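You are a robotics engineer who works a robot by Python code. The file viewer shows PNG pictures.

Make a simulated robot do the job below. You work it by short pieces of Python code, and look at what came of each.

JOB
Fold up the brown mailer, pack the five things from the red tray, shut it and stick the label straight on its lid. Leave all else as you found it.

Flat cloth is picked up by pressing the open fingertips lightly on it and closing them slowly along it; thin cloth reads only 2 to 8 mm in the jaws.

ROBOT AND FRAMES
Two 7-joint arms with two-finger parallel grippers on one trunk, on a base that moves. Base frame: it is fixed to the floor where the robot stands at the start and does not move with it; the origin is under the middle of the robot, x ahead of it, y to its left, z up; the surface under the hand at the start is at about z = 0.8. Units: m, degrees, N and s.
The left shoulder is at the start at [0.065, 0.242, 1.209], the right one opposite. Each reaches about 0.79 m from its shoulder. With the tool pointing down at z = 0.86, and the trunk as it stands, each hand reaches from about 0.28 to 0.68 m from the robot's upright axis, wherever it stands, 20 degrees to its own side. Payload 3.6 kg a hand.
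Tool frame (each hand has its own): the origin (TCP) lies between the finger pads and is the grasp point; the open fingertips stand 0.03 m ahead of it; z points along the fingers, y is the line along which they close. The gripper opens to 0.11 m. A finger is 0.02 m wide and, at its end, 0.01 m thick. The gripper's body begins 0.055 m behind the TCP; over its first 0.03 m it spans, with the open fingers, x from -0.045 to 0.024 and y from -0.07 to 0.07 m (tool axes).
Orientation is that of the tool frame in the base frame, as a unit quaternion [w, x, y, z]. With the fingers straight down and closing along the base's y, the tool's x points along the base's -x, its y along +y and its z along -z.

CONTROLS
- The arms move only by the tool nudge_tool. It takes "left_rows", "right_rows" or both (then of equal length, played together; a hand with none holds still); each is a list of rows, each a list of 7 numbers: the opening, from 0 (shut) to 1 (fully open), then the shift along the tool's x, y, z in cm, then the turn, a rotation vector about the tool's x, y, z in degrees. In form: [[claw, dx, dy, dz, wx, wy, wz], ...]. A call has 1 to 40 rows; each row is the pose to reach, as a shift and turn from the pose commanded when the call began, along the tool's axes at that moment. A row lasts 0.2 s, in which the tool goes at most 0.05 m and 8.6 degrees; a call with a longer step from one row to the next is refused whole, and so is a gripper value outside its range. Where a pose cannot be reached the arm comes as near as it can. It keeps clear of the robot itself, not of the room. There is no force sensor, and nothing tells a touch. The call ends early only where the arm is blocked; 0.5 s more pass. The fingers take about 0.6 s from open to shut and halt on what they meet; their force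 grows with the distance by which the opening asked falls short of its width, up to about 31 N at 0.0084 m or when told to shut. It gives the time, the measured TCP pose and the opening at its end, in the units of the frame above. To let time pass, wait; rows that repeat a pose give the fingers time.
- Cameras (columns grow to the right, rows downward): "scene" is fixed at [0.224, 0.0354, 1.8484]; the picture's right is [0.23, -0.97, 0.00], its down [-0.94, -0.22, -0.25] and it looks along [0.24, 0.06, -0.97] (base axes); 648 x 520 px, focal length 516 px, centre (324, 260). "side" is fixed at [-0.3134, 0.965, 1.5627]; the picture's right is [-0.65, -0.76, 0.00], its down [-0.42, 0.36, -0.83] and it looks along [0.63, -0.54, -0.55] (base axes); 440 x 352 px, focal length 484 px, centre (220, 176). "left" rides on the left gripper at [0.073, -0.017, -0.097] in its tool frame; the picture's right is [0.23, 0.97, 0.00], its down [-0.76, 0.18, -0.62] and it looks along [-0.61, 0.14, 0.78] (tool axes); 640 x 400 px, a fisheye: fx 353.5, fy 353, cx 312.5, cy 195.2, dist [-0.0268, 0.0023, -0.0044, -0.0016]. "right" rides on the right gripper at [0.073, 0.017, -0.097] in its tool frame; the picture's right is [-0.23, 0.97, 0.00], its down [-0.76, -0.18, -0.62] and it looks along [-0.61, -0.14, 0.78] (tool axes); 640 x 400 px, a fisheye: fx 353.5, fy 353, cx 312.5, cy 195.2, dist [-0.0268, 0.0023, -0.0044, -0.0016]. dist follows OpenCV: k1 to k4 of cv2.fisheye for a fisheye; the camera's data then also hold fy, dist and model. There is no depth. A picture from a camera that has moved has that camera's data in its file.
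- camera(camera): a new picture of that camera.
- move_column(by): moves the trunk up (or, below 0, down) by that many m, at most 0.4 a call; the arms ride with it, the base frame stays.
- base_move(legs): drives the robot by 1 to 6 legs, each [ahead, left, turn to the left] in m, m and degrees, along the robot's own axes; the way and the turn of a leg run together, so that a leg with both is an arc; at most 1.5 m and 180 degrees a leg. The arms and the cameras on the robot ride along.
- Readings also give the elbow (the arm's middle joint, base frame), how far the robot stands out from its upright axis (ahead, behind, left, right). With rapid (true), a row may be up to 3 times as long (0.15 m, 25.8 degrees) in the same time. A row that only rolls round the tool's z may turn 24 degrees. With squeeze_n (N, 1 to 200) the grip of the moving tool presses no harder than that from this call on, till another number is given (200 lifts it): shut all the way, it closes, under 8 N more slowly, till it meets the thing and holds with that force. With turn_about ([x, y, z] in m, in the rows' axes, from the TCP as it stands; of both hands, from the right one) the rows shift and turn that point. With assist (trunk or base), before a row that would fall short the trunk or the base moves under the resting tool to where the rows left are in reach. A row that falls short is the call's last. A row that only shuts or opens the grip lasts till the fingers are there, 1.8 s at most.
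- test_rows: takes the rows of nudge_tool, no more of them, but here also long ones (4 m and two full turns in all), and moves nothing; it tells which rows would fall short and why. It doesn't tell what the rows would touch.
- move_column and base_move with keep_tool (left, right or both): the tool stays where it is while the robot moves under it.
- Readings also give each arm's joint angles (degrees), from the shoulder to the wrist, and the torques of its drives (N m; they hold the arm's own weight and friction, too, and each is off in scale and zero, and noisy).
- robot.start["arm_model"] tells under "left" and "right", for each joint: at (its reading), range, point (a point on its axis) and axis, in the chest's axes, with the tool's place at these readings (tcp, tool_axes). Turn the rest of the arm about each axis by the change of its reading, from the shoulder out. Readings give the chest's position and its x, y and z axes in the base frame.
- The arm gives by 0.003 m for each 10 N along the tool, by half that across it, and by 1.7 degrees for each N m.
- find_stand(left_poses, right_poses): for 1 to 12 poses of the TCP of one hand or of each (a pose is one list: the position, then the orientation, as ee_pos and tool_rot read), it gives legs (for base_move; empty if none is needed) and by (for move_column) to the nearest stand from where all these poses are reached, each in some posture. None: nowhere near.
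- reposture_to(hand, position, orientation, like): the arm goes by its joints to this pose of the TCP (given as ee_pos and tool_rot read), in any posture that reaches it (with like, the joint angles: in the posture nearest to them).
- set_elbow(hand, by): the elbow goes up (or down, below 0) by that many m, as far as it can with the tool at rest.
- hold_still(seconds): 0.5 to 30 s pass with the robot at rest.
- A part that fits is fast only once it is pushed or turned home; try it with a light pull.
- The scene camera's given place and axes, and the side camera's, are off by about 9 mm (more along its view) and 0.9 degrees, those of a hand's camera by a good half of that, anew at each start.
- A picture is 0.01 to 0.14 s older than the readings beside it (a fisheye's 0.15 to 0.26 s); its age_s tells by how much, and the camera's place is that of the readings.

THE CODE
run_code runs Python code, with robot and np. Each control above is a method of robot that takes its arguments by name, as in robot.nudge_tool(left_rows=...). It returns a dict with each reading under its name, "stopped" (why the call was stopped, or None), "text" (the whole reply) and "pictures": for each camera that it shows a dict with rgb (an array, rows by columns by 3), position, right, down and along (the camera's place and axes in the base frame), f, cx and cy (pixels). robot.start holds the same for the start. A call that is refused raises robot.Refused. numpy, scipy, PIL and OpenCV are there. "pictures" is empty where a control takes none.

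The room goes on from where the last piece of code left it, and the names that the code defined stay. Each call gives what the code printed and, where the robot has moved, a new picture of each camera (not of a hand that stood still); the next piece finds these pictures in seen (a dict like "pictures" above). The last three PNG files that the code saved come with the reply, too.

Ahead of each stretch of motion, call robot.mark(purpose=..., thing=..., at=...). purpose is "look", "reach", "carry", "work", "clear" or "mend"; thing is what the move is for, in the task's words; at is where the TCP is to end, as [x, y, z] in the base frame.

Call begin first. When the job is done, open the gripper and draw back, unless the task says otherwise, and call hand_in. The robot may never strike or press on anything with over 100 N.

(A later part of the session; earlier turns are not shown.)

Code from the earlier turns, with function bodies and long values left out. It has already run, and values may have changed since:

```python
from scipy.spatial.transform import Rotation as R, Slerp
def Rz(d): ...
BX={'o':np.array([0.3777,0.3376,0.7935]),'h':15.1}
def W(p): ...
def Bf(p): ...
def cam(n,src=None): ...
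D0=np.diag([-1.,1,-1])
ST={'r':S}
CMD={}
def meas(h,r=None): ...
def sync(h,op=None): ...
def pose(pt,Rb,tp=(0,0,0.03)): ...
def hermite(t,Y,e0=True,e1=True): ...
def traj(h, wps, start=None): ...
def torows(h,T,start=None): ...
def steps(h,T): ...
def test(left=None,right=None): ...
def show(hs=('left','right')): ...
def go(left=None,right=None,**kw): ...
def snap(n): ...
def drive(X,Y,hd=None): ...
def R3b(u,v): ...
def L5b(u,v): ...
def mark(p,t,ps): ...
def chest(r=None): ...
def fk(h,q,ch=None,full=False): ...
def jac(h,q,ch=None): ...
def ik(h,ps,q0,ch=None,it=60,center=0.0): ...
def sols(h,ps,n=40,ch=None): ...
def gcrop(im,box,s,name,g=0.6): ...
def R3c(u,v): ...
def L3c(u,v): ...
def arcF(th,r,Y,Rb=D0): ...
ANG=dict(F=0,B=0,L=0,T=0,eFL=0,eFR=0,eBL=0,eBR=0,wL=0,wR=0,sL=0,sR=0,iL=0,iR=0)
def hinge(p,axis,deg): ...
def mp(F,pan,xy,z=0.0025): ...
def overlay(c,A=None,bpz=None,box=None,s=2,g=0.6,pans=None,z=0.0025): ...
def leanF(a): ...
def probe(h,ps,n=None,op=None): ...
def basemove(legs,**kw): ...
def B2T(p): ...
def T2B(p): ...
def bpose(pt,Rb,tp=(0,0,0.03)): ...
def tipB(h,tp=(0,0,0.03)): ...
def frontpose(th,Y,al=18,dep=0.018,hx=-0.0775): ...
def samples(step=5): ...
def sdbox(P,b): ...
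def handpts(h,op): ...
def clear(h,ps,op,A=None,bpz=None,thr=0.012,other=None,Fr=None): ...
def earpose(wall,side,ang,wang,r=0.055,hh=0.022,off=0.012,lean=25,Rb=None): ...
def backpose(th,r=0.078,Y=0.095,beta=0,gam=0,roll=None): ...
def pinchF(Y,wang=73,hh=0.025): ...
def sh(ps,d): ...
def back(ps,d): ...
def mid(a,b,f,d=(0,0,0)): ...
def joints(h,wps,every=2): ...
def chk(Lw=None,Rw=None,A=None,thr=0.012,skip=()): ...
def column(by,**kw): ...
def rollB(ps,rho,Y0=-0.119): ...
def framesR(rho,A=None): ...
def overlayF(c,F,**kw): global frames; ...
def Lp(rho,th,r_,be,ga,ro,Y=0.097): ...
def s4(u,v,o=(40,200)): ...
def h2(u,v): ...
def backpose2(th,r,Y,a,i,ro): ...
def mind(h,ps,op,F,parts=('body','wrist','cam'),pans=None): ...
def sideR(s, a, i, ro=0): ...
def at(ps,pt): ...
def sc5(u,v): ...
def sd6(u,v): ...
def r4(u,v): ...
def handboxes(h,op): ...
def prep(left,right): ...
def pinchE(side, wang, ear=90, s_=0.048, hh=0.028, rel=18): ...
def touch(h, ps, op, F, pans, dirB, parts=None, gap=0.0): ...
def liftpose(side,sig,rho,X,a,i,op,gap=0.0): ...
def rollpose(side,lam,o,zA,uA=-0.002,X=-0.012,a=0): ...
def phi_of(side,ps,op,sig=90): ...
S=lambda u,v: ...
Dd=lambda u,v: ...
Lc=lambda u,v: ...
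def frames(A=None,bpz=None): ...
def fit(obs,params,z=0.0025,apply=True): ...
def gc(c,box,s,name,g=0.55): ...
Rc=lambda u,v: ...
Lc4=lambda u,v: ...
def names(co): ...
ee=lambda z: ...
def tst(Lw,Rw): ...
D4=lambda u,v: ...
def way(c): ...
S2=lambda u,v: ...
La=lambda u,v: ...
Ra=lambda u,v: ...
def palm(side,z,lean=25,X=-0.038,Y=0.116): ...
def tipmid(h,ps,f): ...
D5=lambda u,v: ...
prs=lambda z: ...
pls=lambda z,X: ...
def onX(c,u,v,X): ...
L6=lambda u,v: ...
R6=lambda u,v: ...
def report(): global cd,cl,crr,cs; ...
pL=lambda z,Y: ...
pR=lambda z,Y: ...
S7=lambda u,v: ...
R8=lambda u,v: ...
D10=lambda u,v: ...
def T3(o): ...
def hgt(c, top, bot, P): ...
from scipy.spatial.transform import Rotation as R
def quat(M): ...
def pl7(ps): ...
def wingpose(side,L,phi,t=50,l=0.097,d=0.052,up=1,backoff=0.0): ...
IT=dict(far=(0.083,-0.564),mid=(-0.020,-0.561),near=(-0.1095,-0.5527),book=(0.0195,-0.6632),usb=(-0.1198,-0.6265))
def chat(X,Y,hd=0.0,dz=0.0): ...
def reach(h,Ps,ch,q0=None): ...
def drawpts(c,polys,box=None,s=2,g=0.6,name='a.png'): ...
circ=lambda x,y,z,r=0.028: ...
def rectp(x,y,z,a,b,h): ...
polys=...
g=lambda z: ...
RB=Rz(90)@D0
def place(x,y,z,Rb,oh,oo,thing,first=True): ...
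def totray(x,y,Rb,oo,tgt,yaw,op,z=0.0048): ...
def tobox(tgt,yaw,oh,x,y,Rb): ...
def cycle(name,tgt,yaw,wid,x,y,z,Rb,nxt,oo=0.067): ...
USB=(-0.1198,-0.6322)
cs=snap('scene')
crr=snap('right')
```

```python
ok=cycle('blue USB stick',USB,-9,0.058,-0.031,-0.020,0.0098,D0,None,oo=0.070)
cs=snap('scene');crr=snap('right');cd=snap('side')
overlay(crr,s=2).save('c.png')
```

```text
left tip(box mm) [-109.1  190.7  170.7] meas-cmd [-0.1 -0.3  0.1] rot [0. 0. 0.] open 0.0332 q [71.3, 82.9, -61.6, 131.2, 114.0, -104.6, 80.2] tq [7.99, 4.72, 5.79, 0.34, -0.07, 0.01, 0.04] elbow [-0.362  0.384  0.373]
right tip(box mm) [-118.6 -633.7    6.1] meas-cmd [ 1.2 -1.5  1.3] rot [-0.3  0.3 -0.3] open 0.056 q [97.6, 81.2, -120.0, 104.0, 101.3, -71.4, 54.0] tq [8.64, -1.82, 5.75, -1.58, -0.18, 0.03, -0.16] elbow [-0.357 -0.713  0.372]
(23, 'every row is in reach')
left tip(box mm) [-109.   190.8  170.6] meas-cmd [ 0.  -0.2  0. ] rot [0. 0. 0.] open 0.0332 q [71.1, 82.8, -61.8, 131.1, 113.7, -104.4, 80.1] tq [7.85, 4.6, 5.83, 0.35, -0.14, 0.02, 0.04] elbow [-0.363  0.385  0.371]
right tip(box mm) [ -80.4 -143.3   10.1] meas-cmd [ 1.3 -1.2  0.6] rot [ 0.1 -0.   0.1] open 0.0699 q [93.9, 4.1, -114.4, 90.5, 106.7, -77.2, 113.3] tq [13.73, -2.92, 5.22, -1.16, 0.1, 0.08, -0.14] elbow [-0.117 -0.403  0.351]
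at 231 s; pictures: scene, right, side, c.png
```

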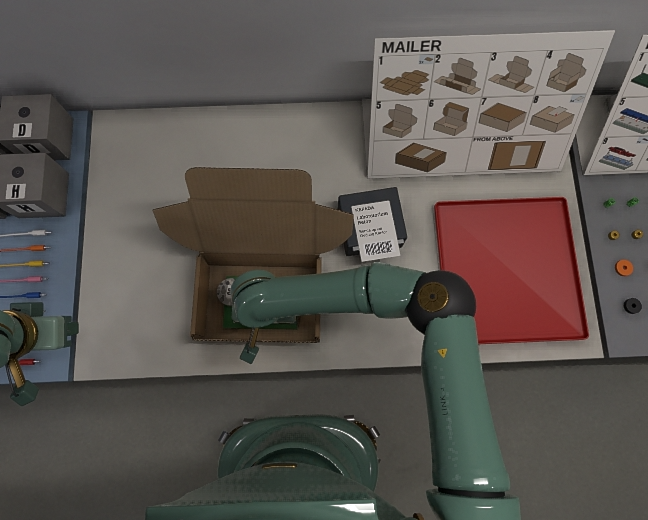

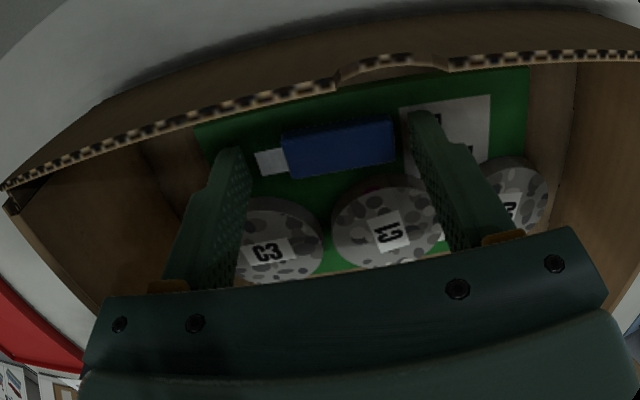

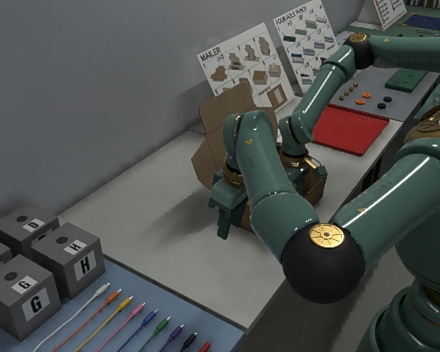

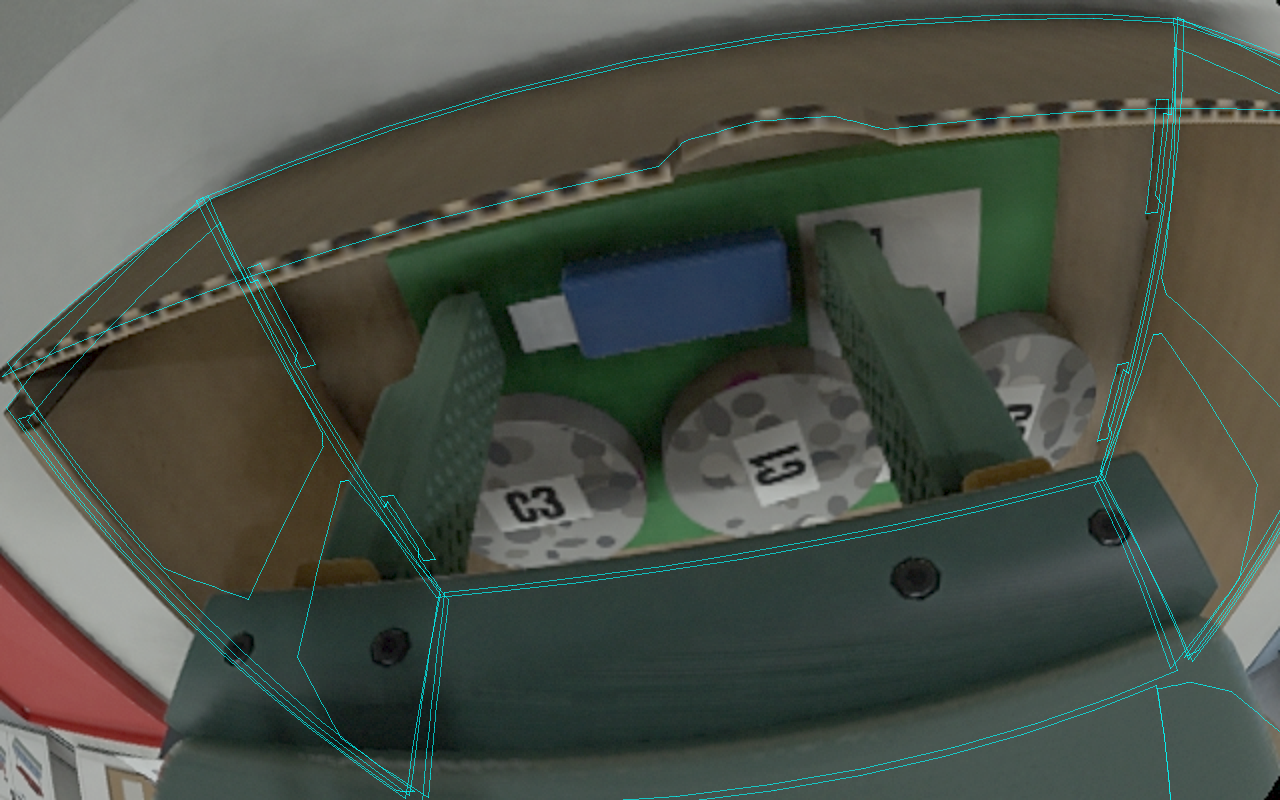

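```python
x0,y0,h0=ST['r']['robot x, y, heading'];c0,C0=chest()
SEQ=[(-17,0),(-14,25),(-8,50),(0,75),(8,94),(22,94),(34,94),(46,94)]
def seq(sd,t=50,**k): return [wingpose(sd,L,ph,t=t,up=-1,**k) for L,ph in SEQ]
def reach2(h,Ps,ch,q0):
    q=np.array(q0,float);out=[]
    for p in Ps:
        q,e,a,el=ik(h,p,q,ch,it=80,center=0.3);out.append((round(e*1000),round(a),np.round(q).astype(int).tolist(),np.round(Bf(el),2).tolist()))
    return out
for X,Y in[(-0.5014,-0.1635),(-0.56,-0.124),(-0.62,-0.124)]:
    print('stand',X,Y)
    for h,sd in(('left','L'),('right','R')):
        for o in reach2(h,seq(sd),chat(X,Y),[100,50,-110,50,130,-110,10]): print('  ',h,o)
```

```text
stand -0.5014 -0.1635
   left (0, 0, [77, 20, -34, 30, 147, -143, -16], [-0.14, 0.16, 0.31])
   left (0, 0, [63, 42, -42, 82, 130, -100, -1], [-0.22, 0.27, 0.27])
   left (0, 0, [62, 56, -51, 114, 98, -76, 31], [-0.26, 0.32, 0.29])
   left (0, 0, [61, 52, -59, 133, 66, -92, 82], [-0.25, 0.31, 0.27])
   left (0, 0, [33, 23, -41, 137, 43, -128, 92], [-0.29, 0.18, 0.13])
   left (0, 0, [10, 19, -36, 140, 2, -94, 68], [-0.4, 0.16, 0.09])
   left (0, 0, [-2, 22, -38, 136, -26, -68, 72], [-0.46, 0.18, 0.09])
   left (0, 0, [-7, 23, -39, 127, -59, -53, 93], [-0.49, 0.18, 0.1])
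   right (0, 0, [68, 26, -42, 60, 141, -116, -12], [-0.17, -0.53, 0.26])
   right (0, 0, [62, 41, -48, 96, 117, -86, 12], [-0.21, -0.6, 0.26])
   right (0, 0, [68, 47, -62, 121, 84, -79, 58], [-0.22, -0.62, 0.29])
   right (0, 0, [69, 34, -71, 131, 67, -114, 109], [-0.19, -0.56, 0.26])
   right (0, 0, [22, -7, -41, 128, 11, -128, 76], [-0.33, -0.35, 0.1])
   right (0, 0, [9, -1, -48, 130, -18, -99, 70], [-0.4, -0.38, 0.08])
   right (0, 0, [3, 5, -52, 125, -41, -81, 78], [-0.44, -0.41, 0.08])
   right (0, 0, [0, 10, -54, 116, -63, -73, 97], [-0.45, -0.44, 0.08])
stand -0.56 -0.124
   left (47, 1, [89, 8, -57, 4, 157, -137, -31], [-0.18, 0.14, 0.35])
   left (412, 147, [136, -21, -68, 4, 128, -125, -122], [-0.27, -0.02, 0.57])
   left (689, 129, [168, -21, -38, 4, 134, -127, -170], [-0.41, -0.01, 0.66])
   left (712, 115, [168, -21, -13, 4, 133, -130, -170], [-0.41, -0.0, 0.67])
   left (741, 122, [168, -15, 3, 4, 123, -125, -170], [-0.41, 0.04, 0.68])
   left (843, 169, [168, 8, 2, 4, 107, -100, -170], [-0.41, 0.16, 0.69])
   left (1072, 117, [168, 41, 26, 4, 120, -44, -170], [-0.43, 0.33, 0.61])
   left (1067, 156, [168, 25, -51, 4, 60, -3, -170], [-0.4, 0.23, 0.67])
   right (9, 1, [82, 10, -6, 16, 110, -137, -24], [-0.18, -0.42, 0.33])
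   right (0, 0, [64, 33, -38, 77, 120, -99, 5], [-0.25, -0.52, 0.26])
   right (0, 0, [66, 45, -55, 107, 90, -79, 42], [-0.28, -0.57, 0.28])
   right (0, 0, [66, 39, -63, 122, 64, -101, 91], [-0.26, -0.54, 0.26])
   right (0, 0, [35, 7, -39, 122, 30, -128, 86], [-0.33, -0.39, 0.12])
   right (0, 0, [18, 6, -40, 126, -5, -98, 71], [-0.41, -0.38, 0.09])
   right (0, 0, [10, 9, -43, 123, -30, -78, 76], [-0.46, -0.4, 0.08])
   right (0, 0, [5, 12, -46, 115, -56, -65, 93], [-0.48, -0.41, 0.08])
stand -0.62 -0.124
   left (109, 8, [87, 14, -69, 16, 162, -132, -27], [-0.24, 0.16, 0.34])
   left (0, 0, [83, 9, -16, 21, 99, -114, -22], [-0.24, 0.16, 0.34])
   left (0, 0, [67, 31, -44, 81, 95, -87, 20], [-0.3, 0.26, 0.26])
   left (0, 0, [67, 34, -58, 104, 65, -87, 67], [-0.31, 0.27, 0.26])
   left (0, 0, [53, 20, -49, 109, 41, -109, 87], [-0.32, 0.2, 0.19])
   left (0, 0, [32, 15, -41, 116, 9, -90, 73], [-0.4, 0.18, 0.12])
   left (0, 0, [21, 14, -40, 115, -18, -69, 73], [-0.46, 0.17, 0.09])
   left (0, 0, [14, 13, -40, 107, -49, -51, 88], [-0.5, 0.17, 0.09])
   right (74, 3, [86, 16, -67, 18, 161, -123, -29], [-0.24, -0.43, 0.34])
   right (0, 0, [73, 22, -35, 51, 116, -104, -6], [-0.27, -0.47, 0.28])
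   right (0, 0, [68, 36, -51, 90, 92, -81, 32], [-0.31, -0.53, 0.27])
   right (0, 0, [67, 34, -60, 108, 63, -94, 79], [-0.3, -0.52, 0.26])
   right (0, 0, [48, 13, -45, 110, 36, -118, 91], [-0.33, -0.42, 0.16])
   right (0, 0, [29, 8, -40, 115, 1, -96, 75], [-0.41, -0.39, 0.11])
   right (0, 0, [19, 9, -42, 114, -24, -76, 77], [-0.47, -0.4, 0.09])
   right (0, 0, [14, 10, -43, 106, -52, -62, 93], [-0.5, -0.4, 0.08])
at 231 s; pictures: none, as the robot has not moved
```

```python
obs=[(cs,'wL',(274,176),(152.2,209.7)),(cs,'wR',(274,-176),(352.3,213.3)),(cd,'wL',(274,176),(190.8,160.0))]
gc(cs,(140,160,365,265),5,'a.png');gc(cd,(180,70,300,200),8,'b.png')
OPW=0.36
def approach(h,sd,L=-17):
    pre=wingpose(sd,L,0,up=-1,backoff=0.062);pin=wingpose(sd,L,0,up=-1)
    a=CMD[h][:2];s=1 if sd=='L' else -1
    sl=Slerp([0,1],R.from_matrix([a[1],pre[1]]))
    tp=lambda pt,f:(W(pt)-sl(f).as_matrix()@[0,0,0.03],sl(f).as_matrix())
    pt=Bf(pre[0]+pre[1]@[0,0,0.03])
    if h=='right':
        w=[(3,bpose([-0.031,-0.024,0.10],D0),0.6),(6,tp([-0.035,-0.29,0.185],0.45),0.45),(5,tp(pt+[-0.035,-0.025,0.012],0.88),OPW),(2,pre,OPW)]
    else:
        w=[(9,tp([-0.02,0.165,0.20],0.5),0.33),(5,tp(pt+[-0.03,0.025,0.01],0.88),OPW),(2,pre,OPW)]
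    return w,pin
Lw,pinL=approach('left','L');Rw,pinR=approach('right','R')
chk(Lw+[(3,pinL,OPW)],Rw+[(3,pinR,OPW)],thr=0.010)
print(tst(Lw+[(3,pinL,OPW)],Rw+[(3,pinR,OPW)]))
SL,SR=seq('L'),seq('R')
def tstfull(Lw,Rw):
    T,n=prep(Lw,Rw);idx=list(range(n)) if n<=40 else sorted(set(np.linspace(0,n-1,40).round().astype(int)))
    return n,idx,robot.test_rows(**{h+'_rows':torows(h,[T[h][i] for i in idx]) for h in T})['text']
print(tstfull(Lw+[(3,pinL,OPW)]+[(3,p,0) for p in SL],Rw+[(3,pinR,OPW)]+[(3,p,0) for p in SR]))
```

```text
(20, 'left hand would fall short: row 17, 18 (row 17: joint 5 at its end (1 is at the shoulder); short by 0.016 m and 3.0 degrees; another posture of the arm reaches the last pose; with assist the robot looks for a place from which the ')
(45, [np.int64(0), np.int64(1), np.int64(2), np.int64(3), np.int64(5), np.int64(6), np.int64(7), np.int64(8), np.int64(9), np.int64(10), np.int64(11), np.int64(12), np.int64(14), np.int64(15), np.int64(16), np.int64(17), np.int64(18), np.int64(19), np.int64(20), np.int64(21), np.int64(23), np.int64(24), np.int64(25), np.int64(26), np.int64(27), np.int64(28), np.int64(29), np.int64(30), np.int64(32), np.int64(33), np.int64(34), np.int64(35), np.int64(36), np.int64(37), np.int64(38), np.int64(39), np.int64(41), np.int64(42), np.int64(43), np.int64(44)], "left hand would fall short: row 14, 15 (row 14: joint 5 at its end (1 is at the shoulder); short by 0.004 m and 1.0 degrees; another posture of the arm reaches the last pose; with assist the robot looks for a place from which the rows are in reach)\nright hand would fall short: row 36, 37, 38, 39, 40 (row 36: the arm would meet the robot's body; short by 0.004 m and 2.0 degrees; another posture of the arm reaches the last pose; with assist the robot looks for a place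 from which the rows are in reach)")
at 231 s; pictures: scene, side, a.png, b.png
```

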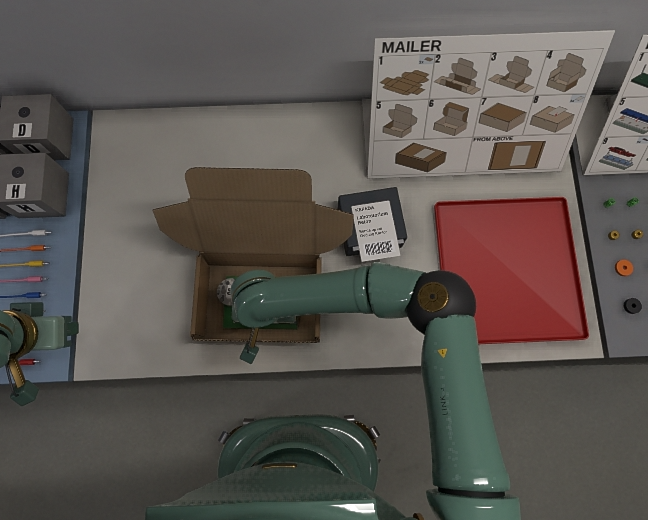

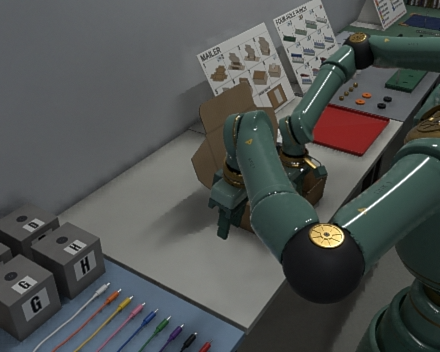

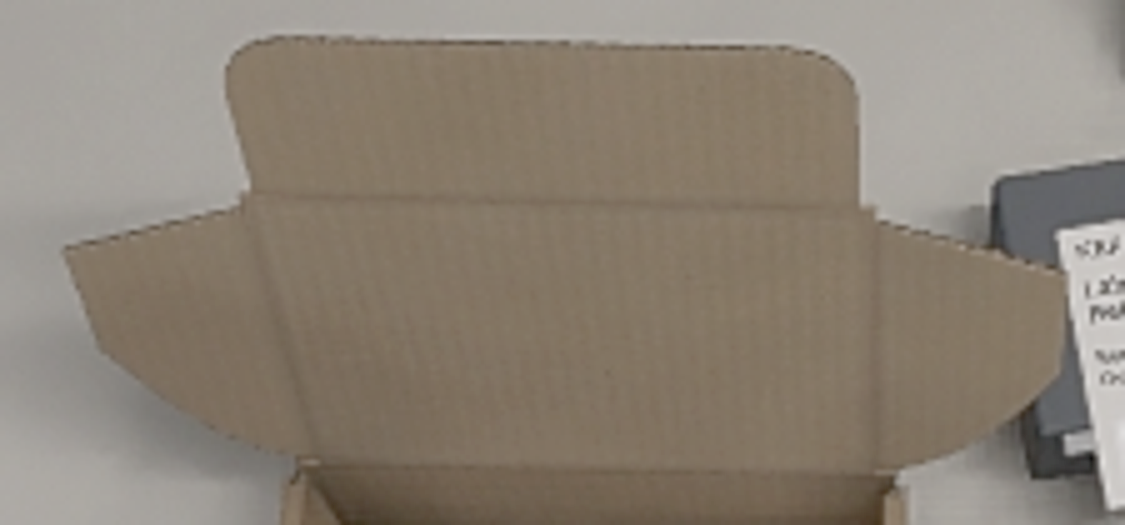

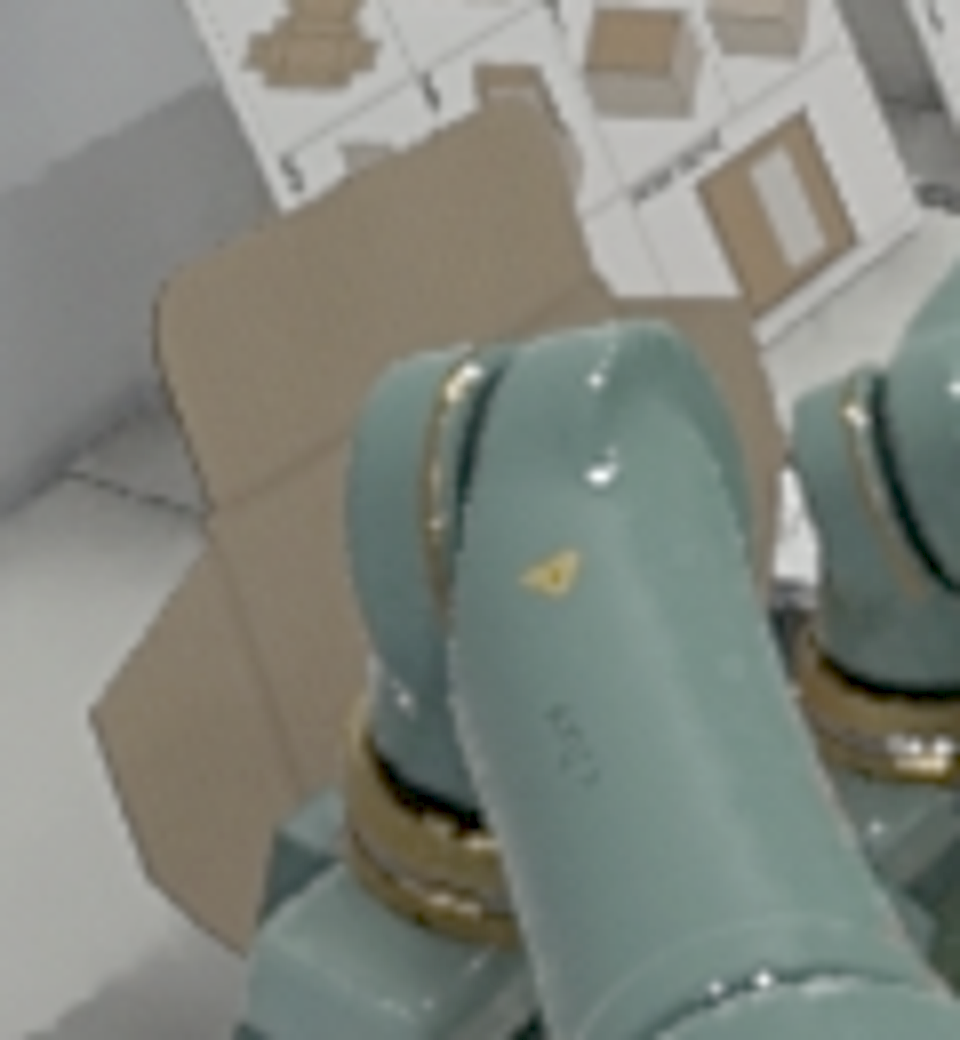

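```python
L1=-3
Lw,pinL=approach('left','L',L1);Rw,pinR=approach('right','R')
SEQ=[(-1,25),(2,50),(5,75),(8,94)]
SL,SR=seq('L'),seq('R')
r1=wingpose('R',L1,0,up=-1)
fL=Lw+[(5,Lw[-1][1],OPW),(3,pinL,OPW)]+[(3,p,0) for p in SL];fR=Rw+[(3,pinR,OPW),(2,r1,0),(3,r1,0)]+[(3,p,0) for p in SR]
print(tstfull(fL,fR)[2])
chk(Lw,Rw,thr=0.012)
mark('reach','wings of the mailer\'s lid',pinR)
```

```text
every row is in reach
at 231 s; pictures: scene, side
```

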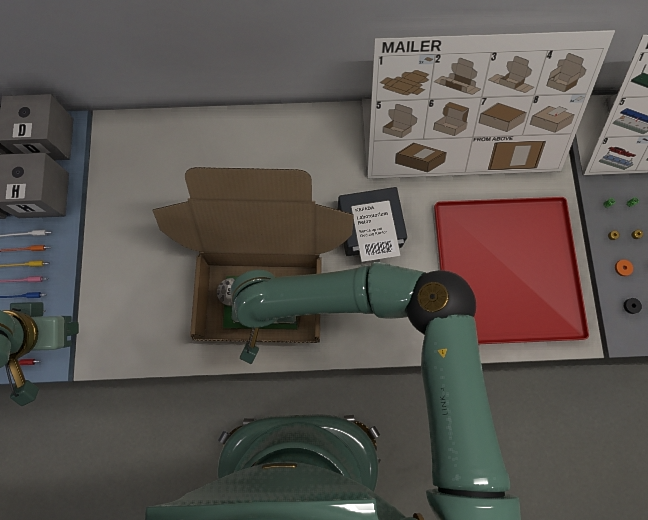

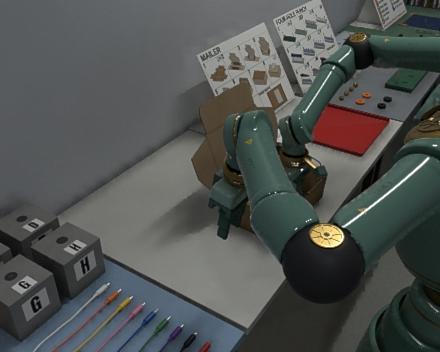

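```python
r=go(Lw,Rw)
cs=snap('scene');cl=snap('left');crr=snap('right');cd=snap('side')
overlay(cl,s=2).save('a.png');overlay(crr,s=2).save('b.png');overlay(cs,box=(110,160,400,380),s=4).save('c.png')
```

```text
left tip(box mm) [ 69.   76.1 214.7] meas-cmd [0.1 0.3 0.8] rot [-0.  -0.1 -0.3] open 0.0394 q [77.4, 40.5, -52.5, 56.9, 156.4, -121.1, -30.4] tq [17.62, 2.45, 4.96, 2.46, 0.79, 0.4, 0.11] elbow [-0.184  0.262  0.316]
right tip(box mm) [  78.1 -338.6  204.3] meas-cmd [ 0.4 -1.3 -0.5] rot [-0.1  0.1 -0.3] open 0.0398 q [81.7, 33.6, -64.1, 52.6, 159.8, -112.9, -20.2] tq [17.73, -0.43, 4.84, 0.25, 0.53, 0.43, -0.16] elbow [-0.163 -0.558  0.325]
at 236 s; pictures: scene, right, left, side, a.png, b.png, c.png
```

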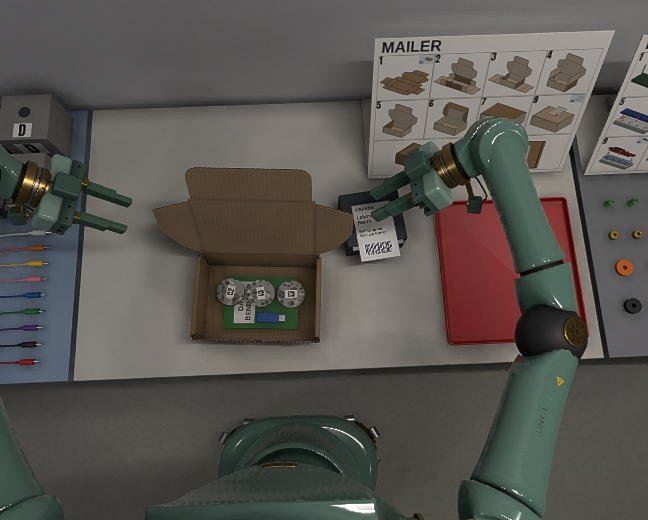

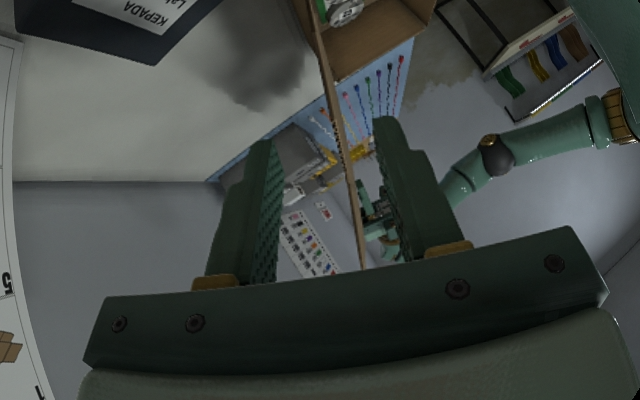

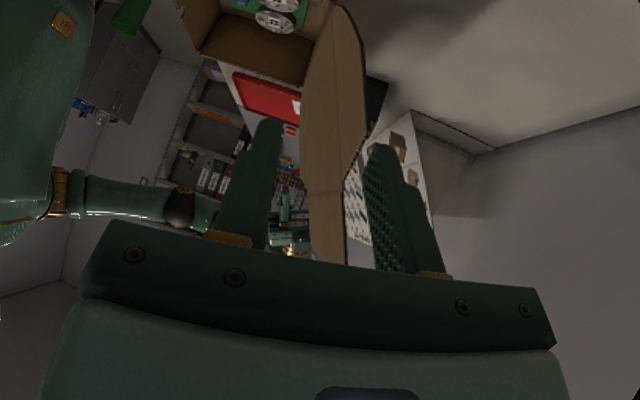

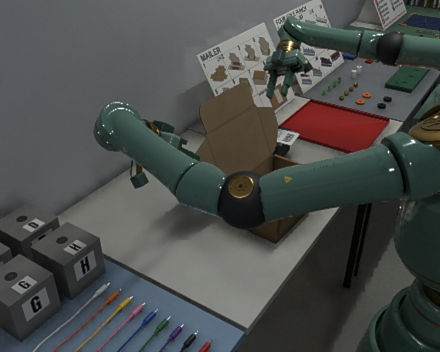

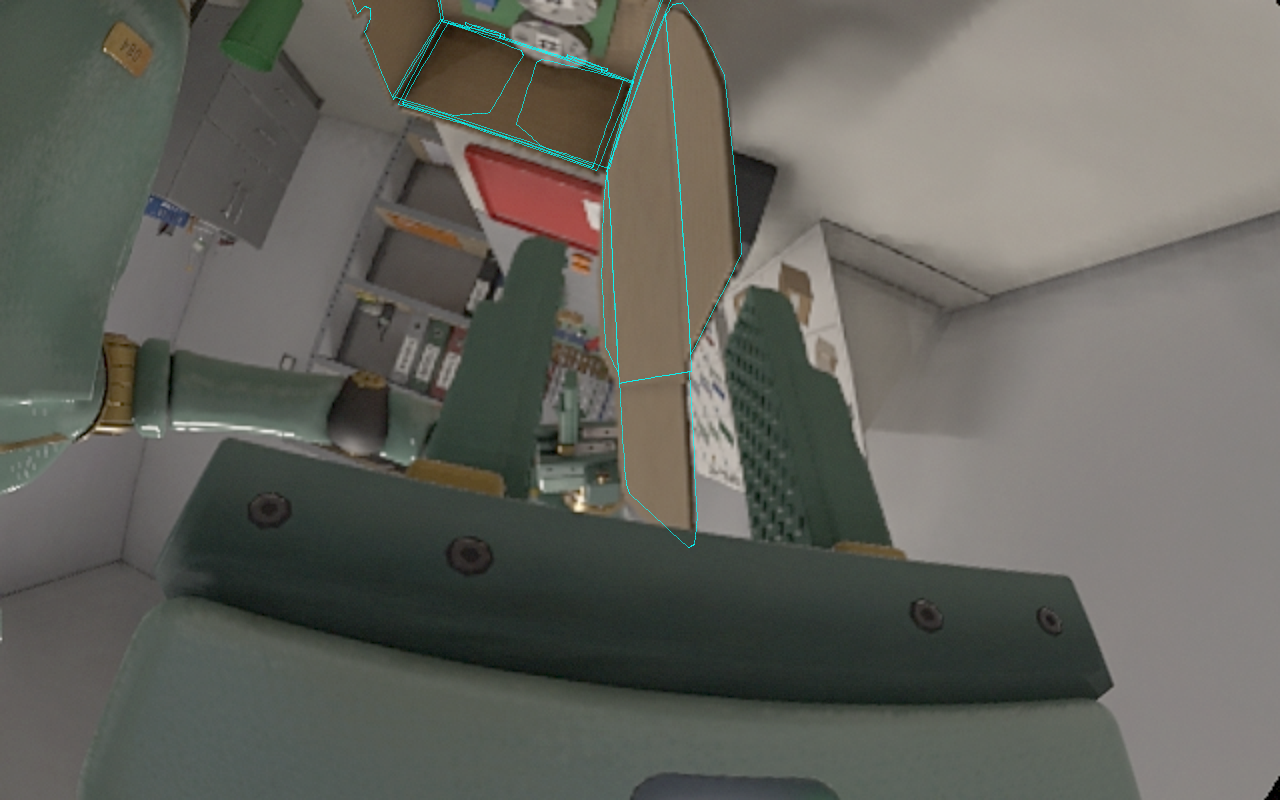

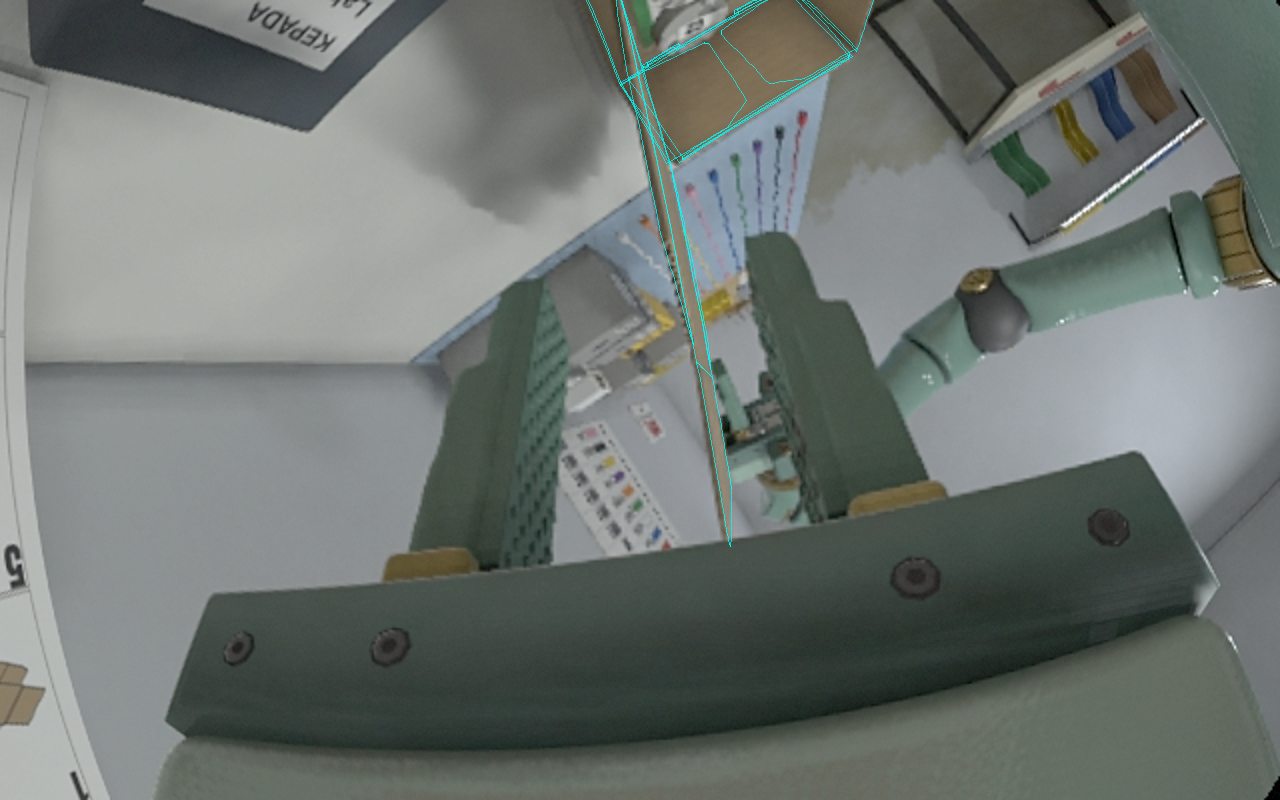

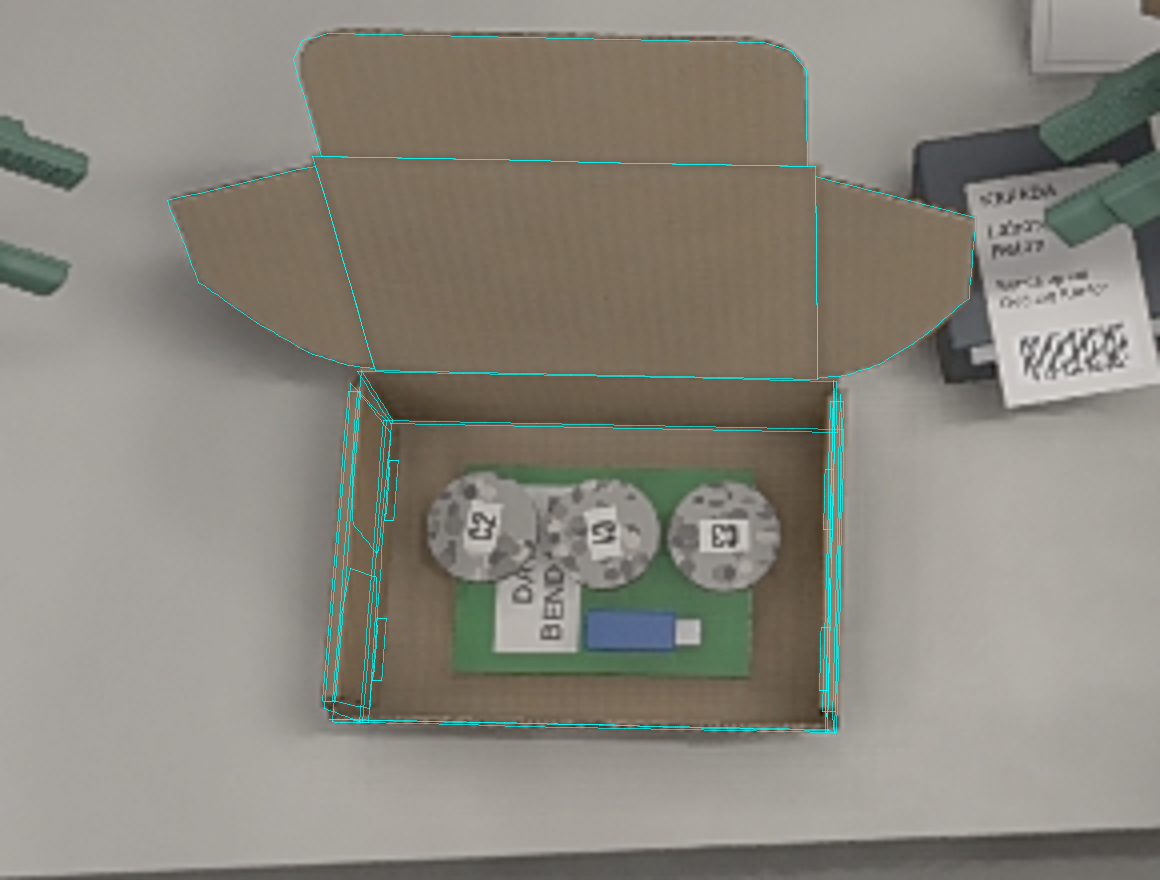

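```python
CMD['right'][0]=CMD['right'][0]+Rz(BX['h'])@np.array([0.0003,-0.001,-0.0004])
l0=CMD['left'][:2]
Rw=[(3,pinR,0.2),(2,pinR,0.0),(1,pinR,0.0),(2,r1,0),(3,r1,0)]
Lw=[(8,l0,OPW),(3,pinL,0.24)]
r=go(Lw,Rw)
ANG['L']=L1
cs=snap('scene');cl=snap('left');crr=snap('right');cd=snap('side')
overlay(cl,s=2).save('a.png');overlay(crr,s=2).save('b.png');overlay(cs,box=(110,160,400,380),s=4).save('c.png')
```

```text
left tip(box mm) [ 59.6  29.3 175.5] meas-cmd [-0.4  0.6  0.9] rot [ 0.  -0.1  0.1] open 0.0263 q [70.7, 38.8, -51.2, 65.1, 147.8, -110.5, -32.1] tq [16.75, 3.37, 5.82, 3.03, 0.84, 0.39, 0.0] elbow [-0.193  0.254  0.287]
right tip(box mm) [  42.9 -288.1  175.3] meas-cmd [ 0.8 -0.4  0.7] rot [0.1 0.1 0. ] open 0.0019 q [65.9, 38.6, -50.6, 81.8, 134.9, -93.3, -22.9] tq [15.07, 0.64, 5.39, 1.7, 0.41, 0.43, -0.26] elbow [-0.202 -0.584  0.269]
at 239 s; pictures: scene, right, left, side, a.png, b.png, c.png
```

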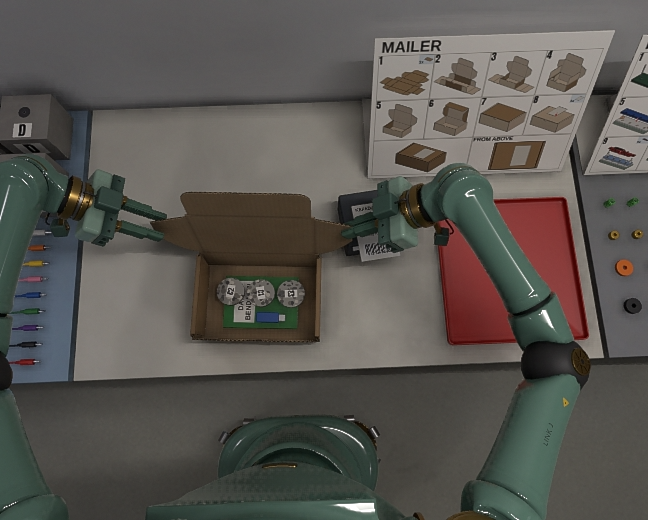

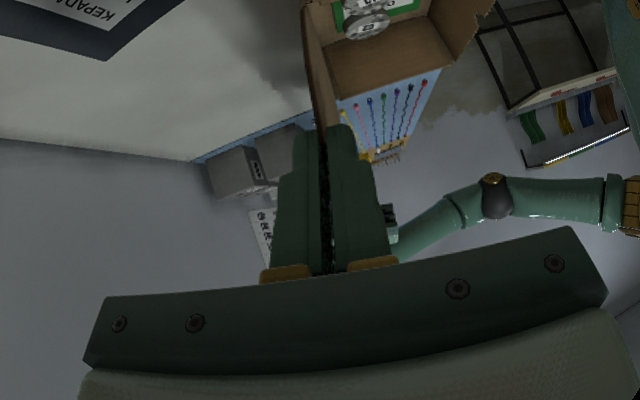

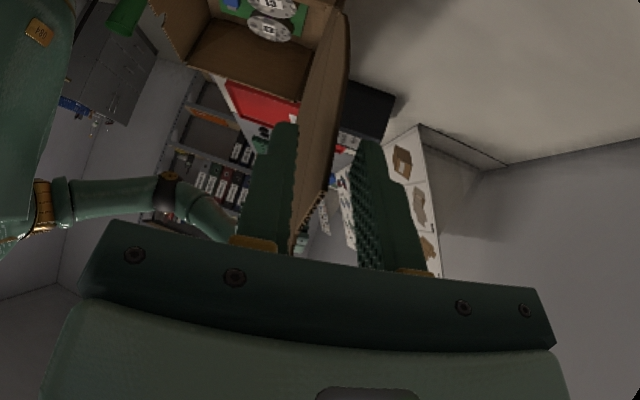

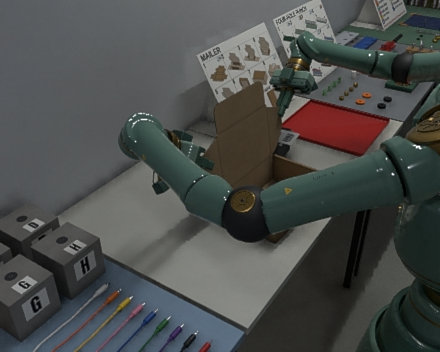

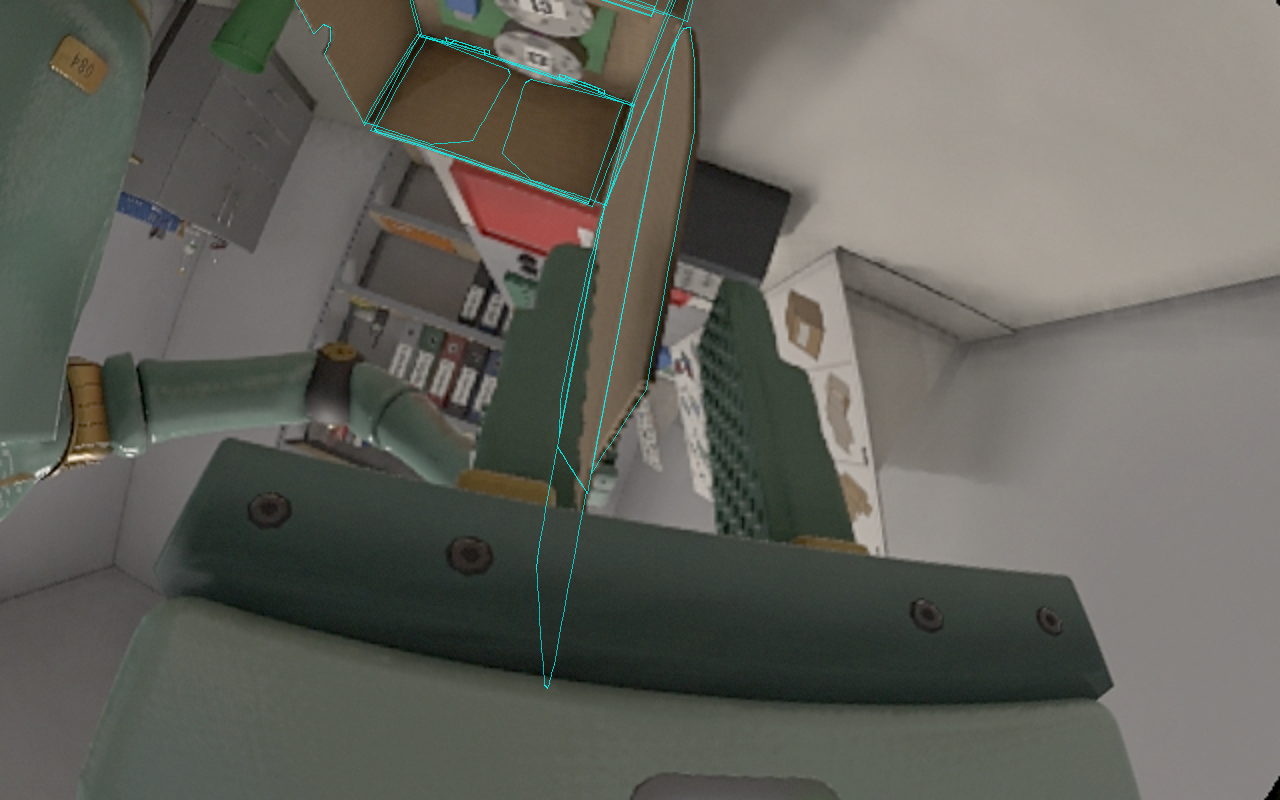

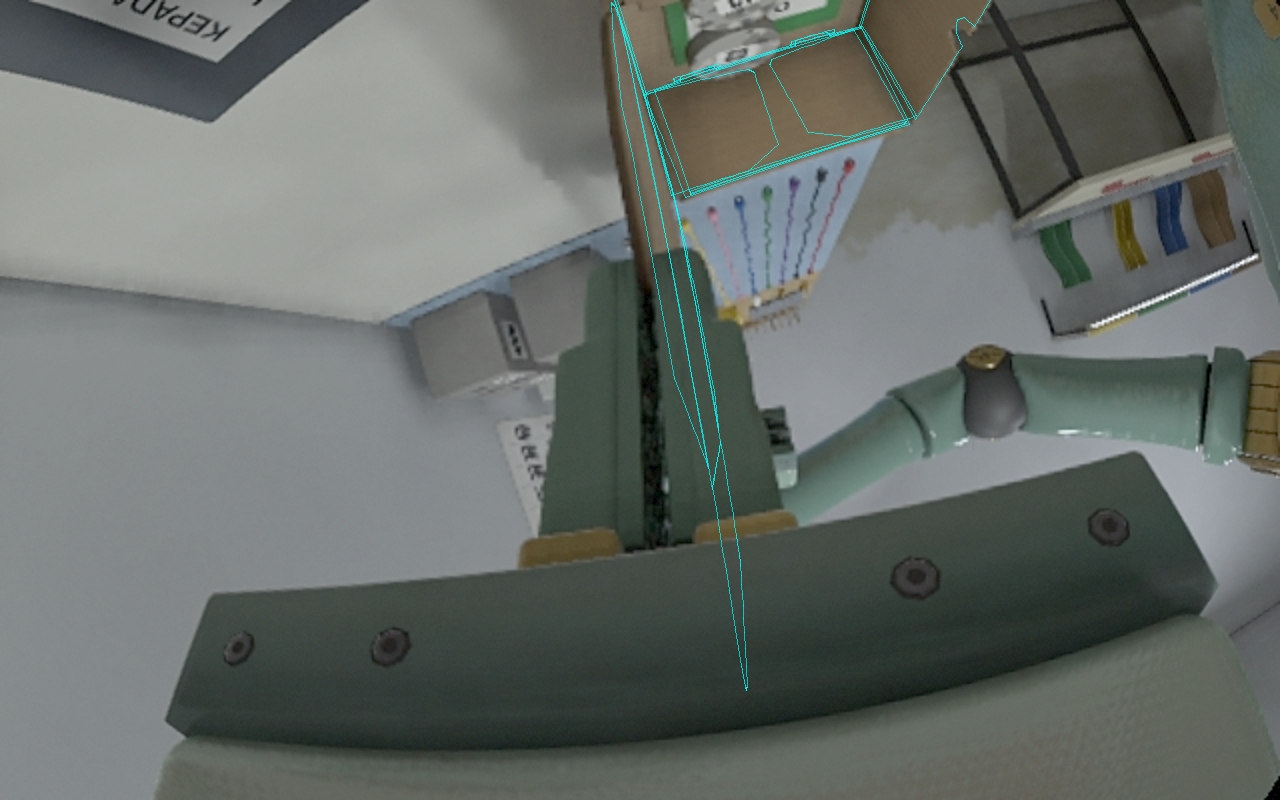

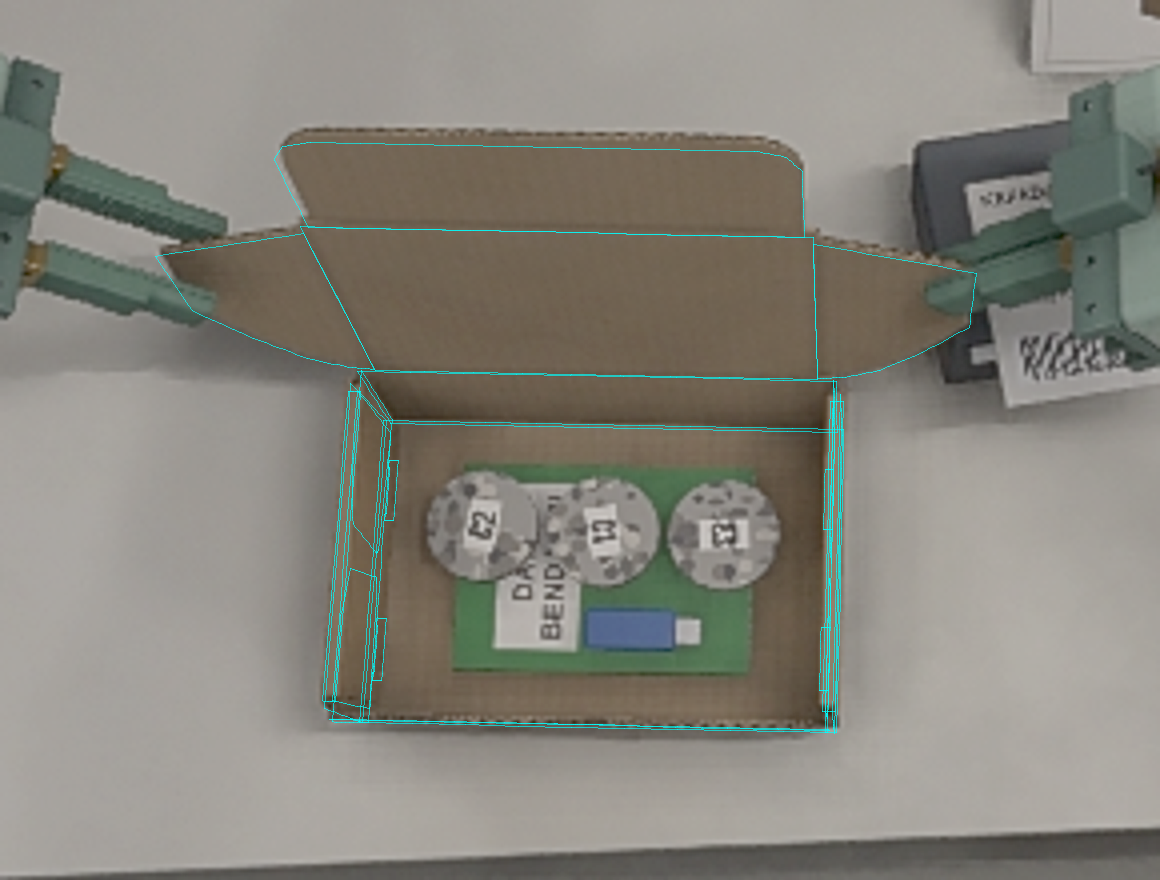

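```python
def ease(n): u=np.linspace(0,1,n+1)[1:];return 0.35*(3*u**2-2*u**3)+0.65*u
FO_=[(L1+(8-L1)*u,94*u) for u in ease(15)]
Lw=[(2,pinL,0.0),(1,pinL,0.0)]+[(1,wingpose('L',L,ph,up=-1),0) for L,ph in FO_]
Rw=[(3,r1,0.0)]+[(1,wingpose('R',L,ph,up=-1),0) for L,ph in FO_]
print(tst(Lw,Rw))
mark('work','wings of the mailer\'s lid',Rw[-1][1])
r=go(Lw,Rw)
ANG.update(L=8,wL=94,wR=94)
cs=snap('scene');cl=snap('left');crr=snap('right');cd=snap('side')
overlay(cl,s=2).save('a.png');overlay(crr,s=2).save('b.png');overlay(cs,box=(110,160,400,380),s=4).save('c.png')
```

```text
(18, 'every row is in reach')
left tip(box mm) [-13.4 -22.7 176.9] meas-cmd [0.1 0.1 3. ] rot [ 0.  -0.2  0.3] open 0.002 q [49.8, 35.1, -58.3, 137.6, 53.8, -128.4, 112.6] tq [9.52, 0.83, 4.14, 2.49, -0.07, 0.08, 0.03] elbow [-0.24   0.237  0.198]
right tip(box mm) [ -24.9 -229.   176.6] meas-cmd [ 0.1 -0.8  2.7] rot [-0.  -0.2 -0.1] open 0.0019 q [46.6, 12.2, -60.8, 128.3, 57.5, -156.3, 129.6] tq [11.46, -3.47, 3.49, 1.82, -0.79, -0.27, -0.09] elbow [-0.223 -0.448  0.153]
at 243 s; pictures: scene, right, left, side, a.png, b.png, c.png
```

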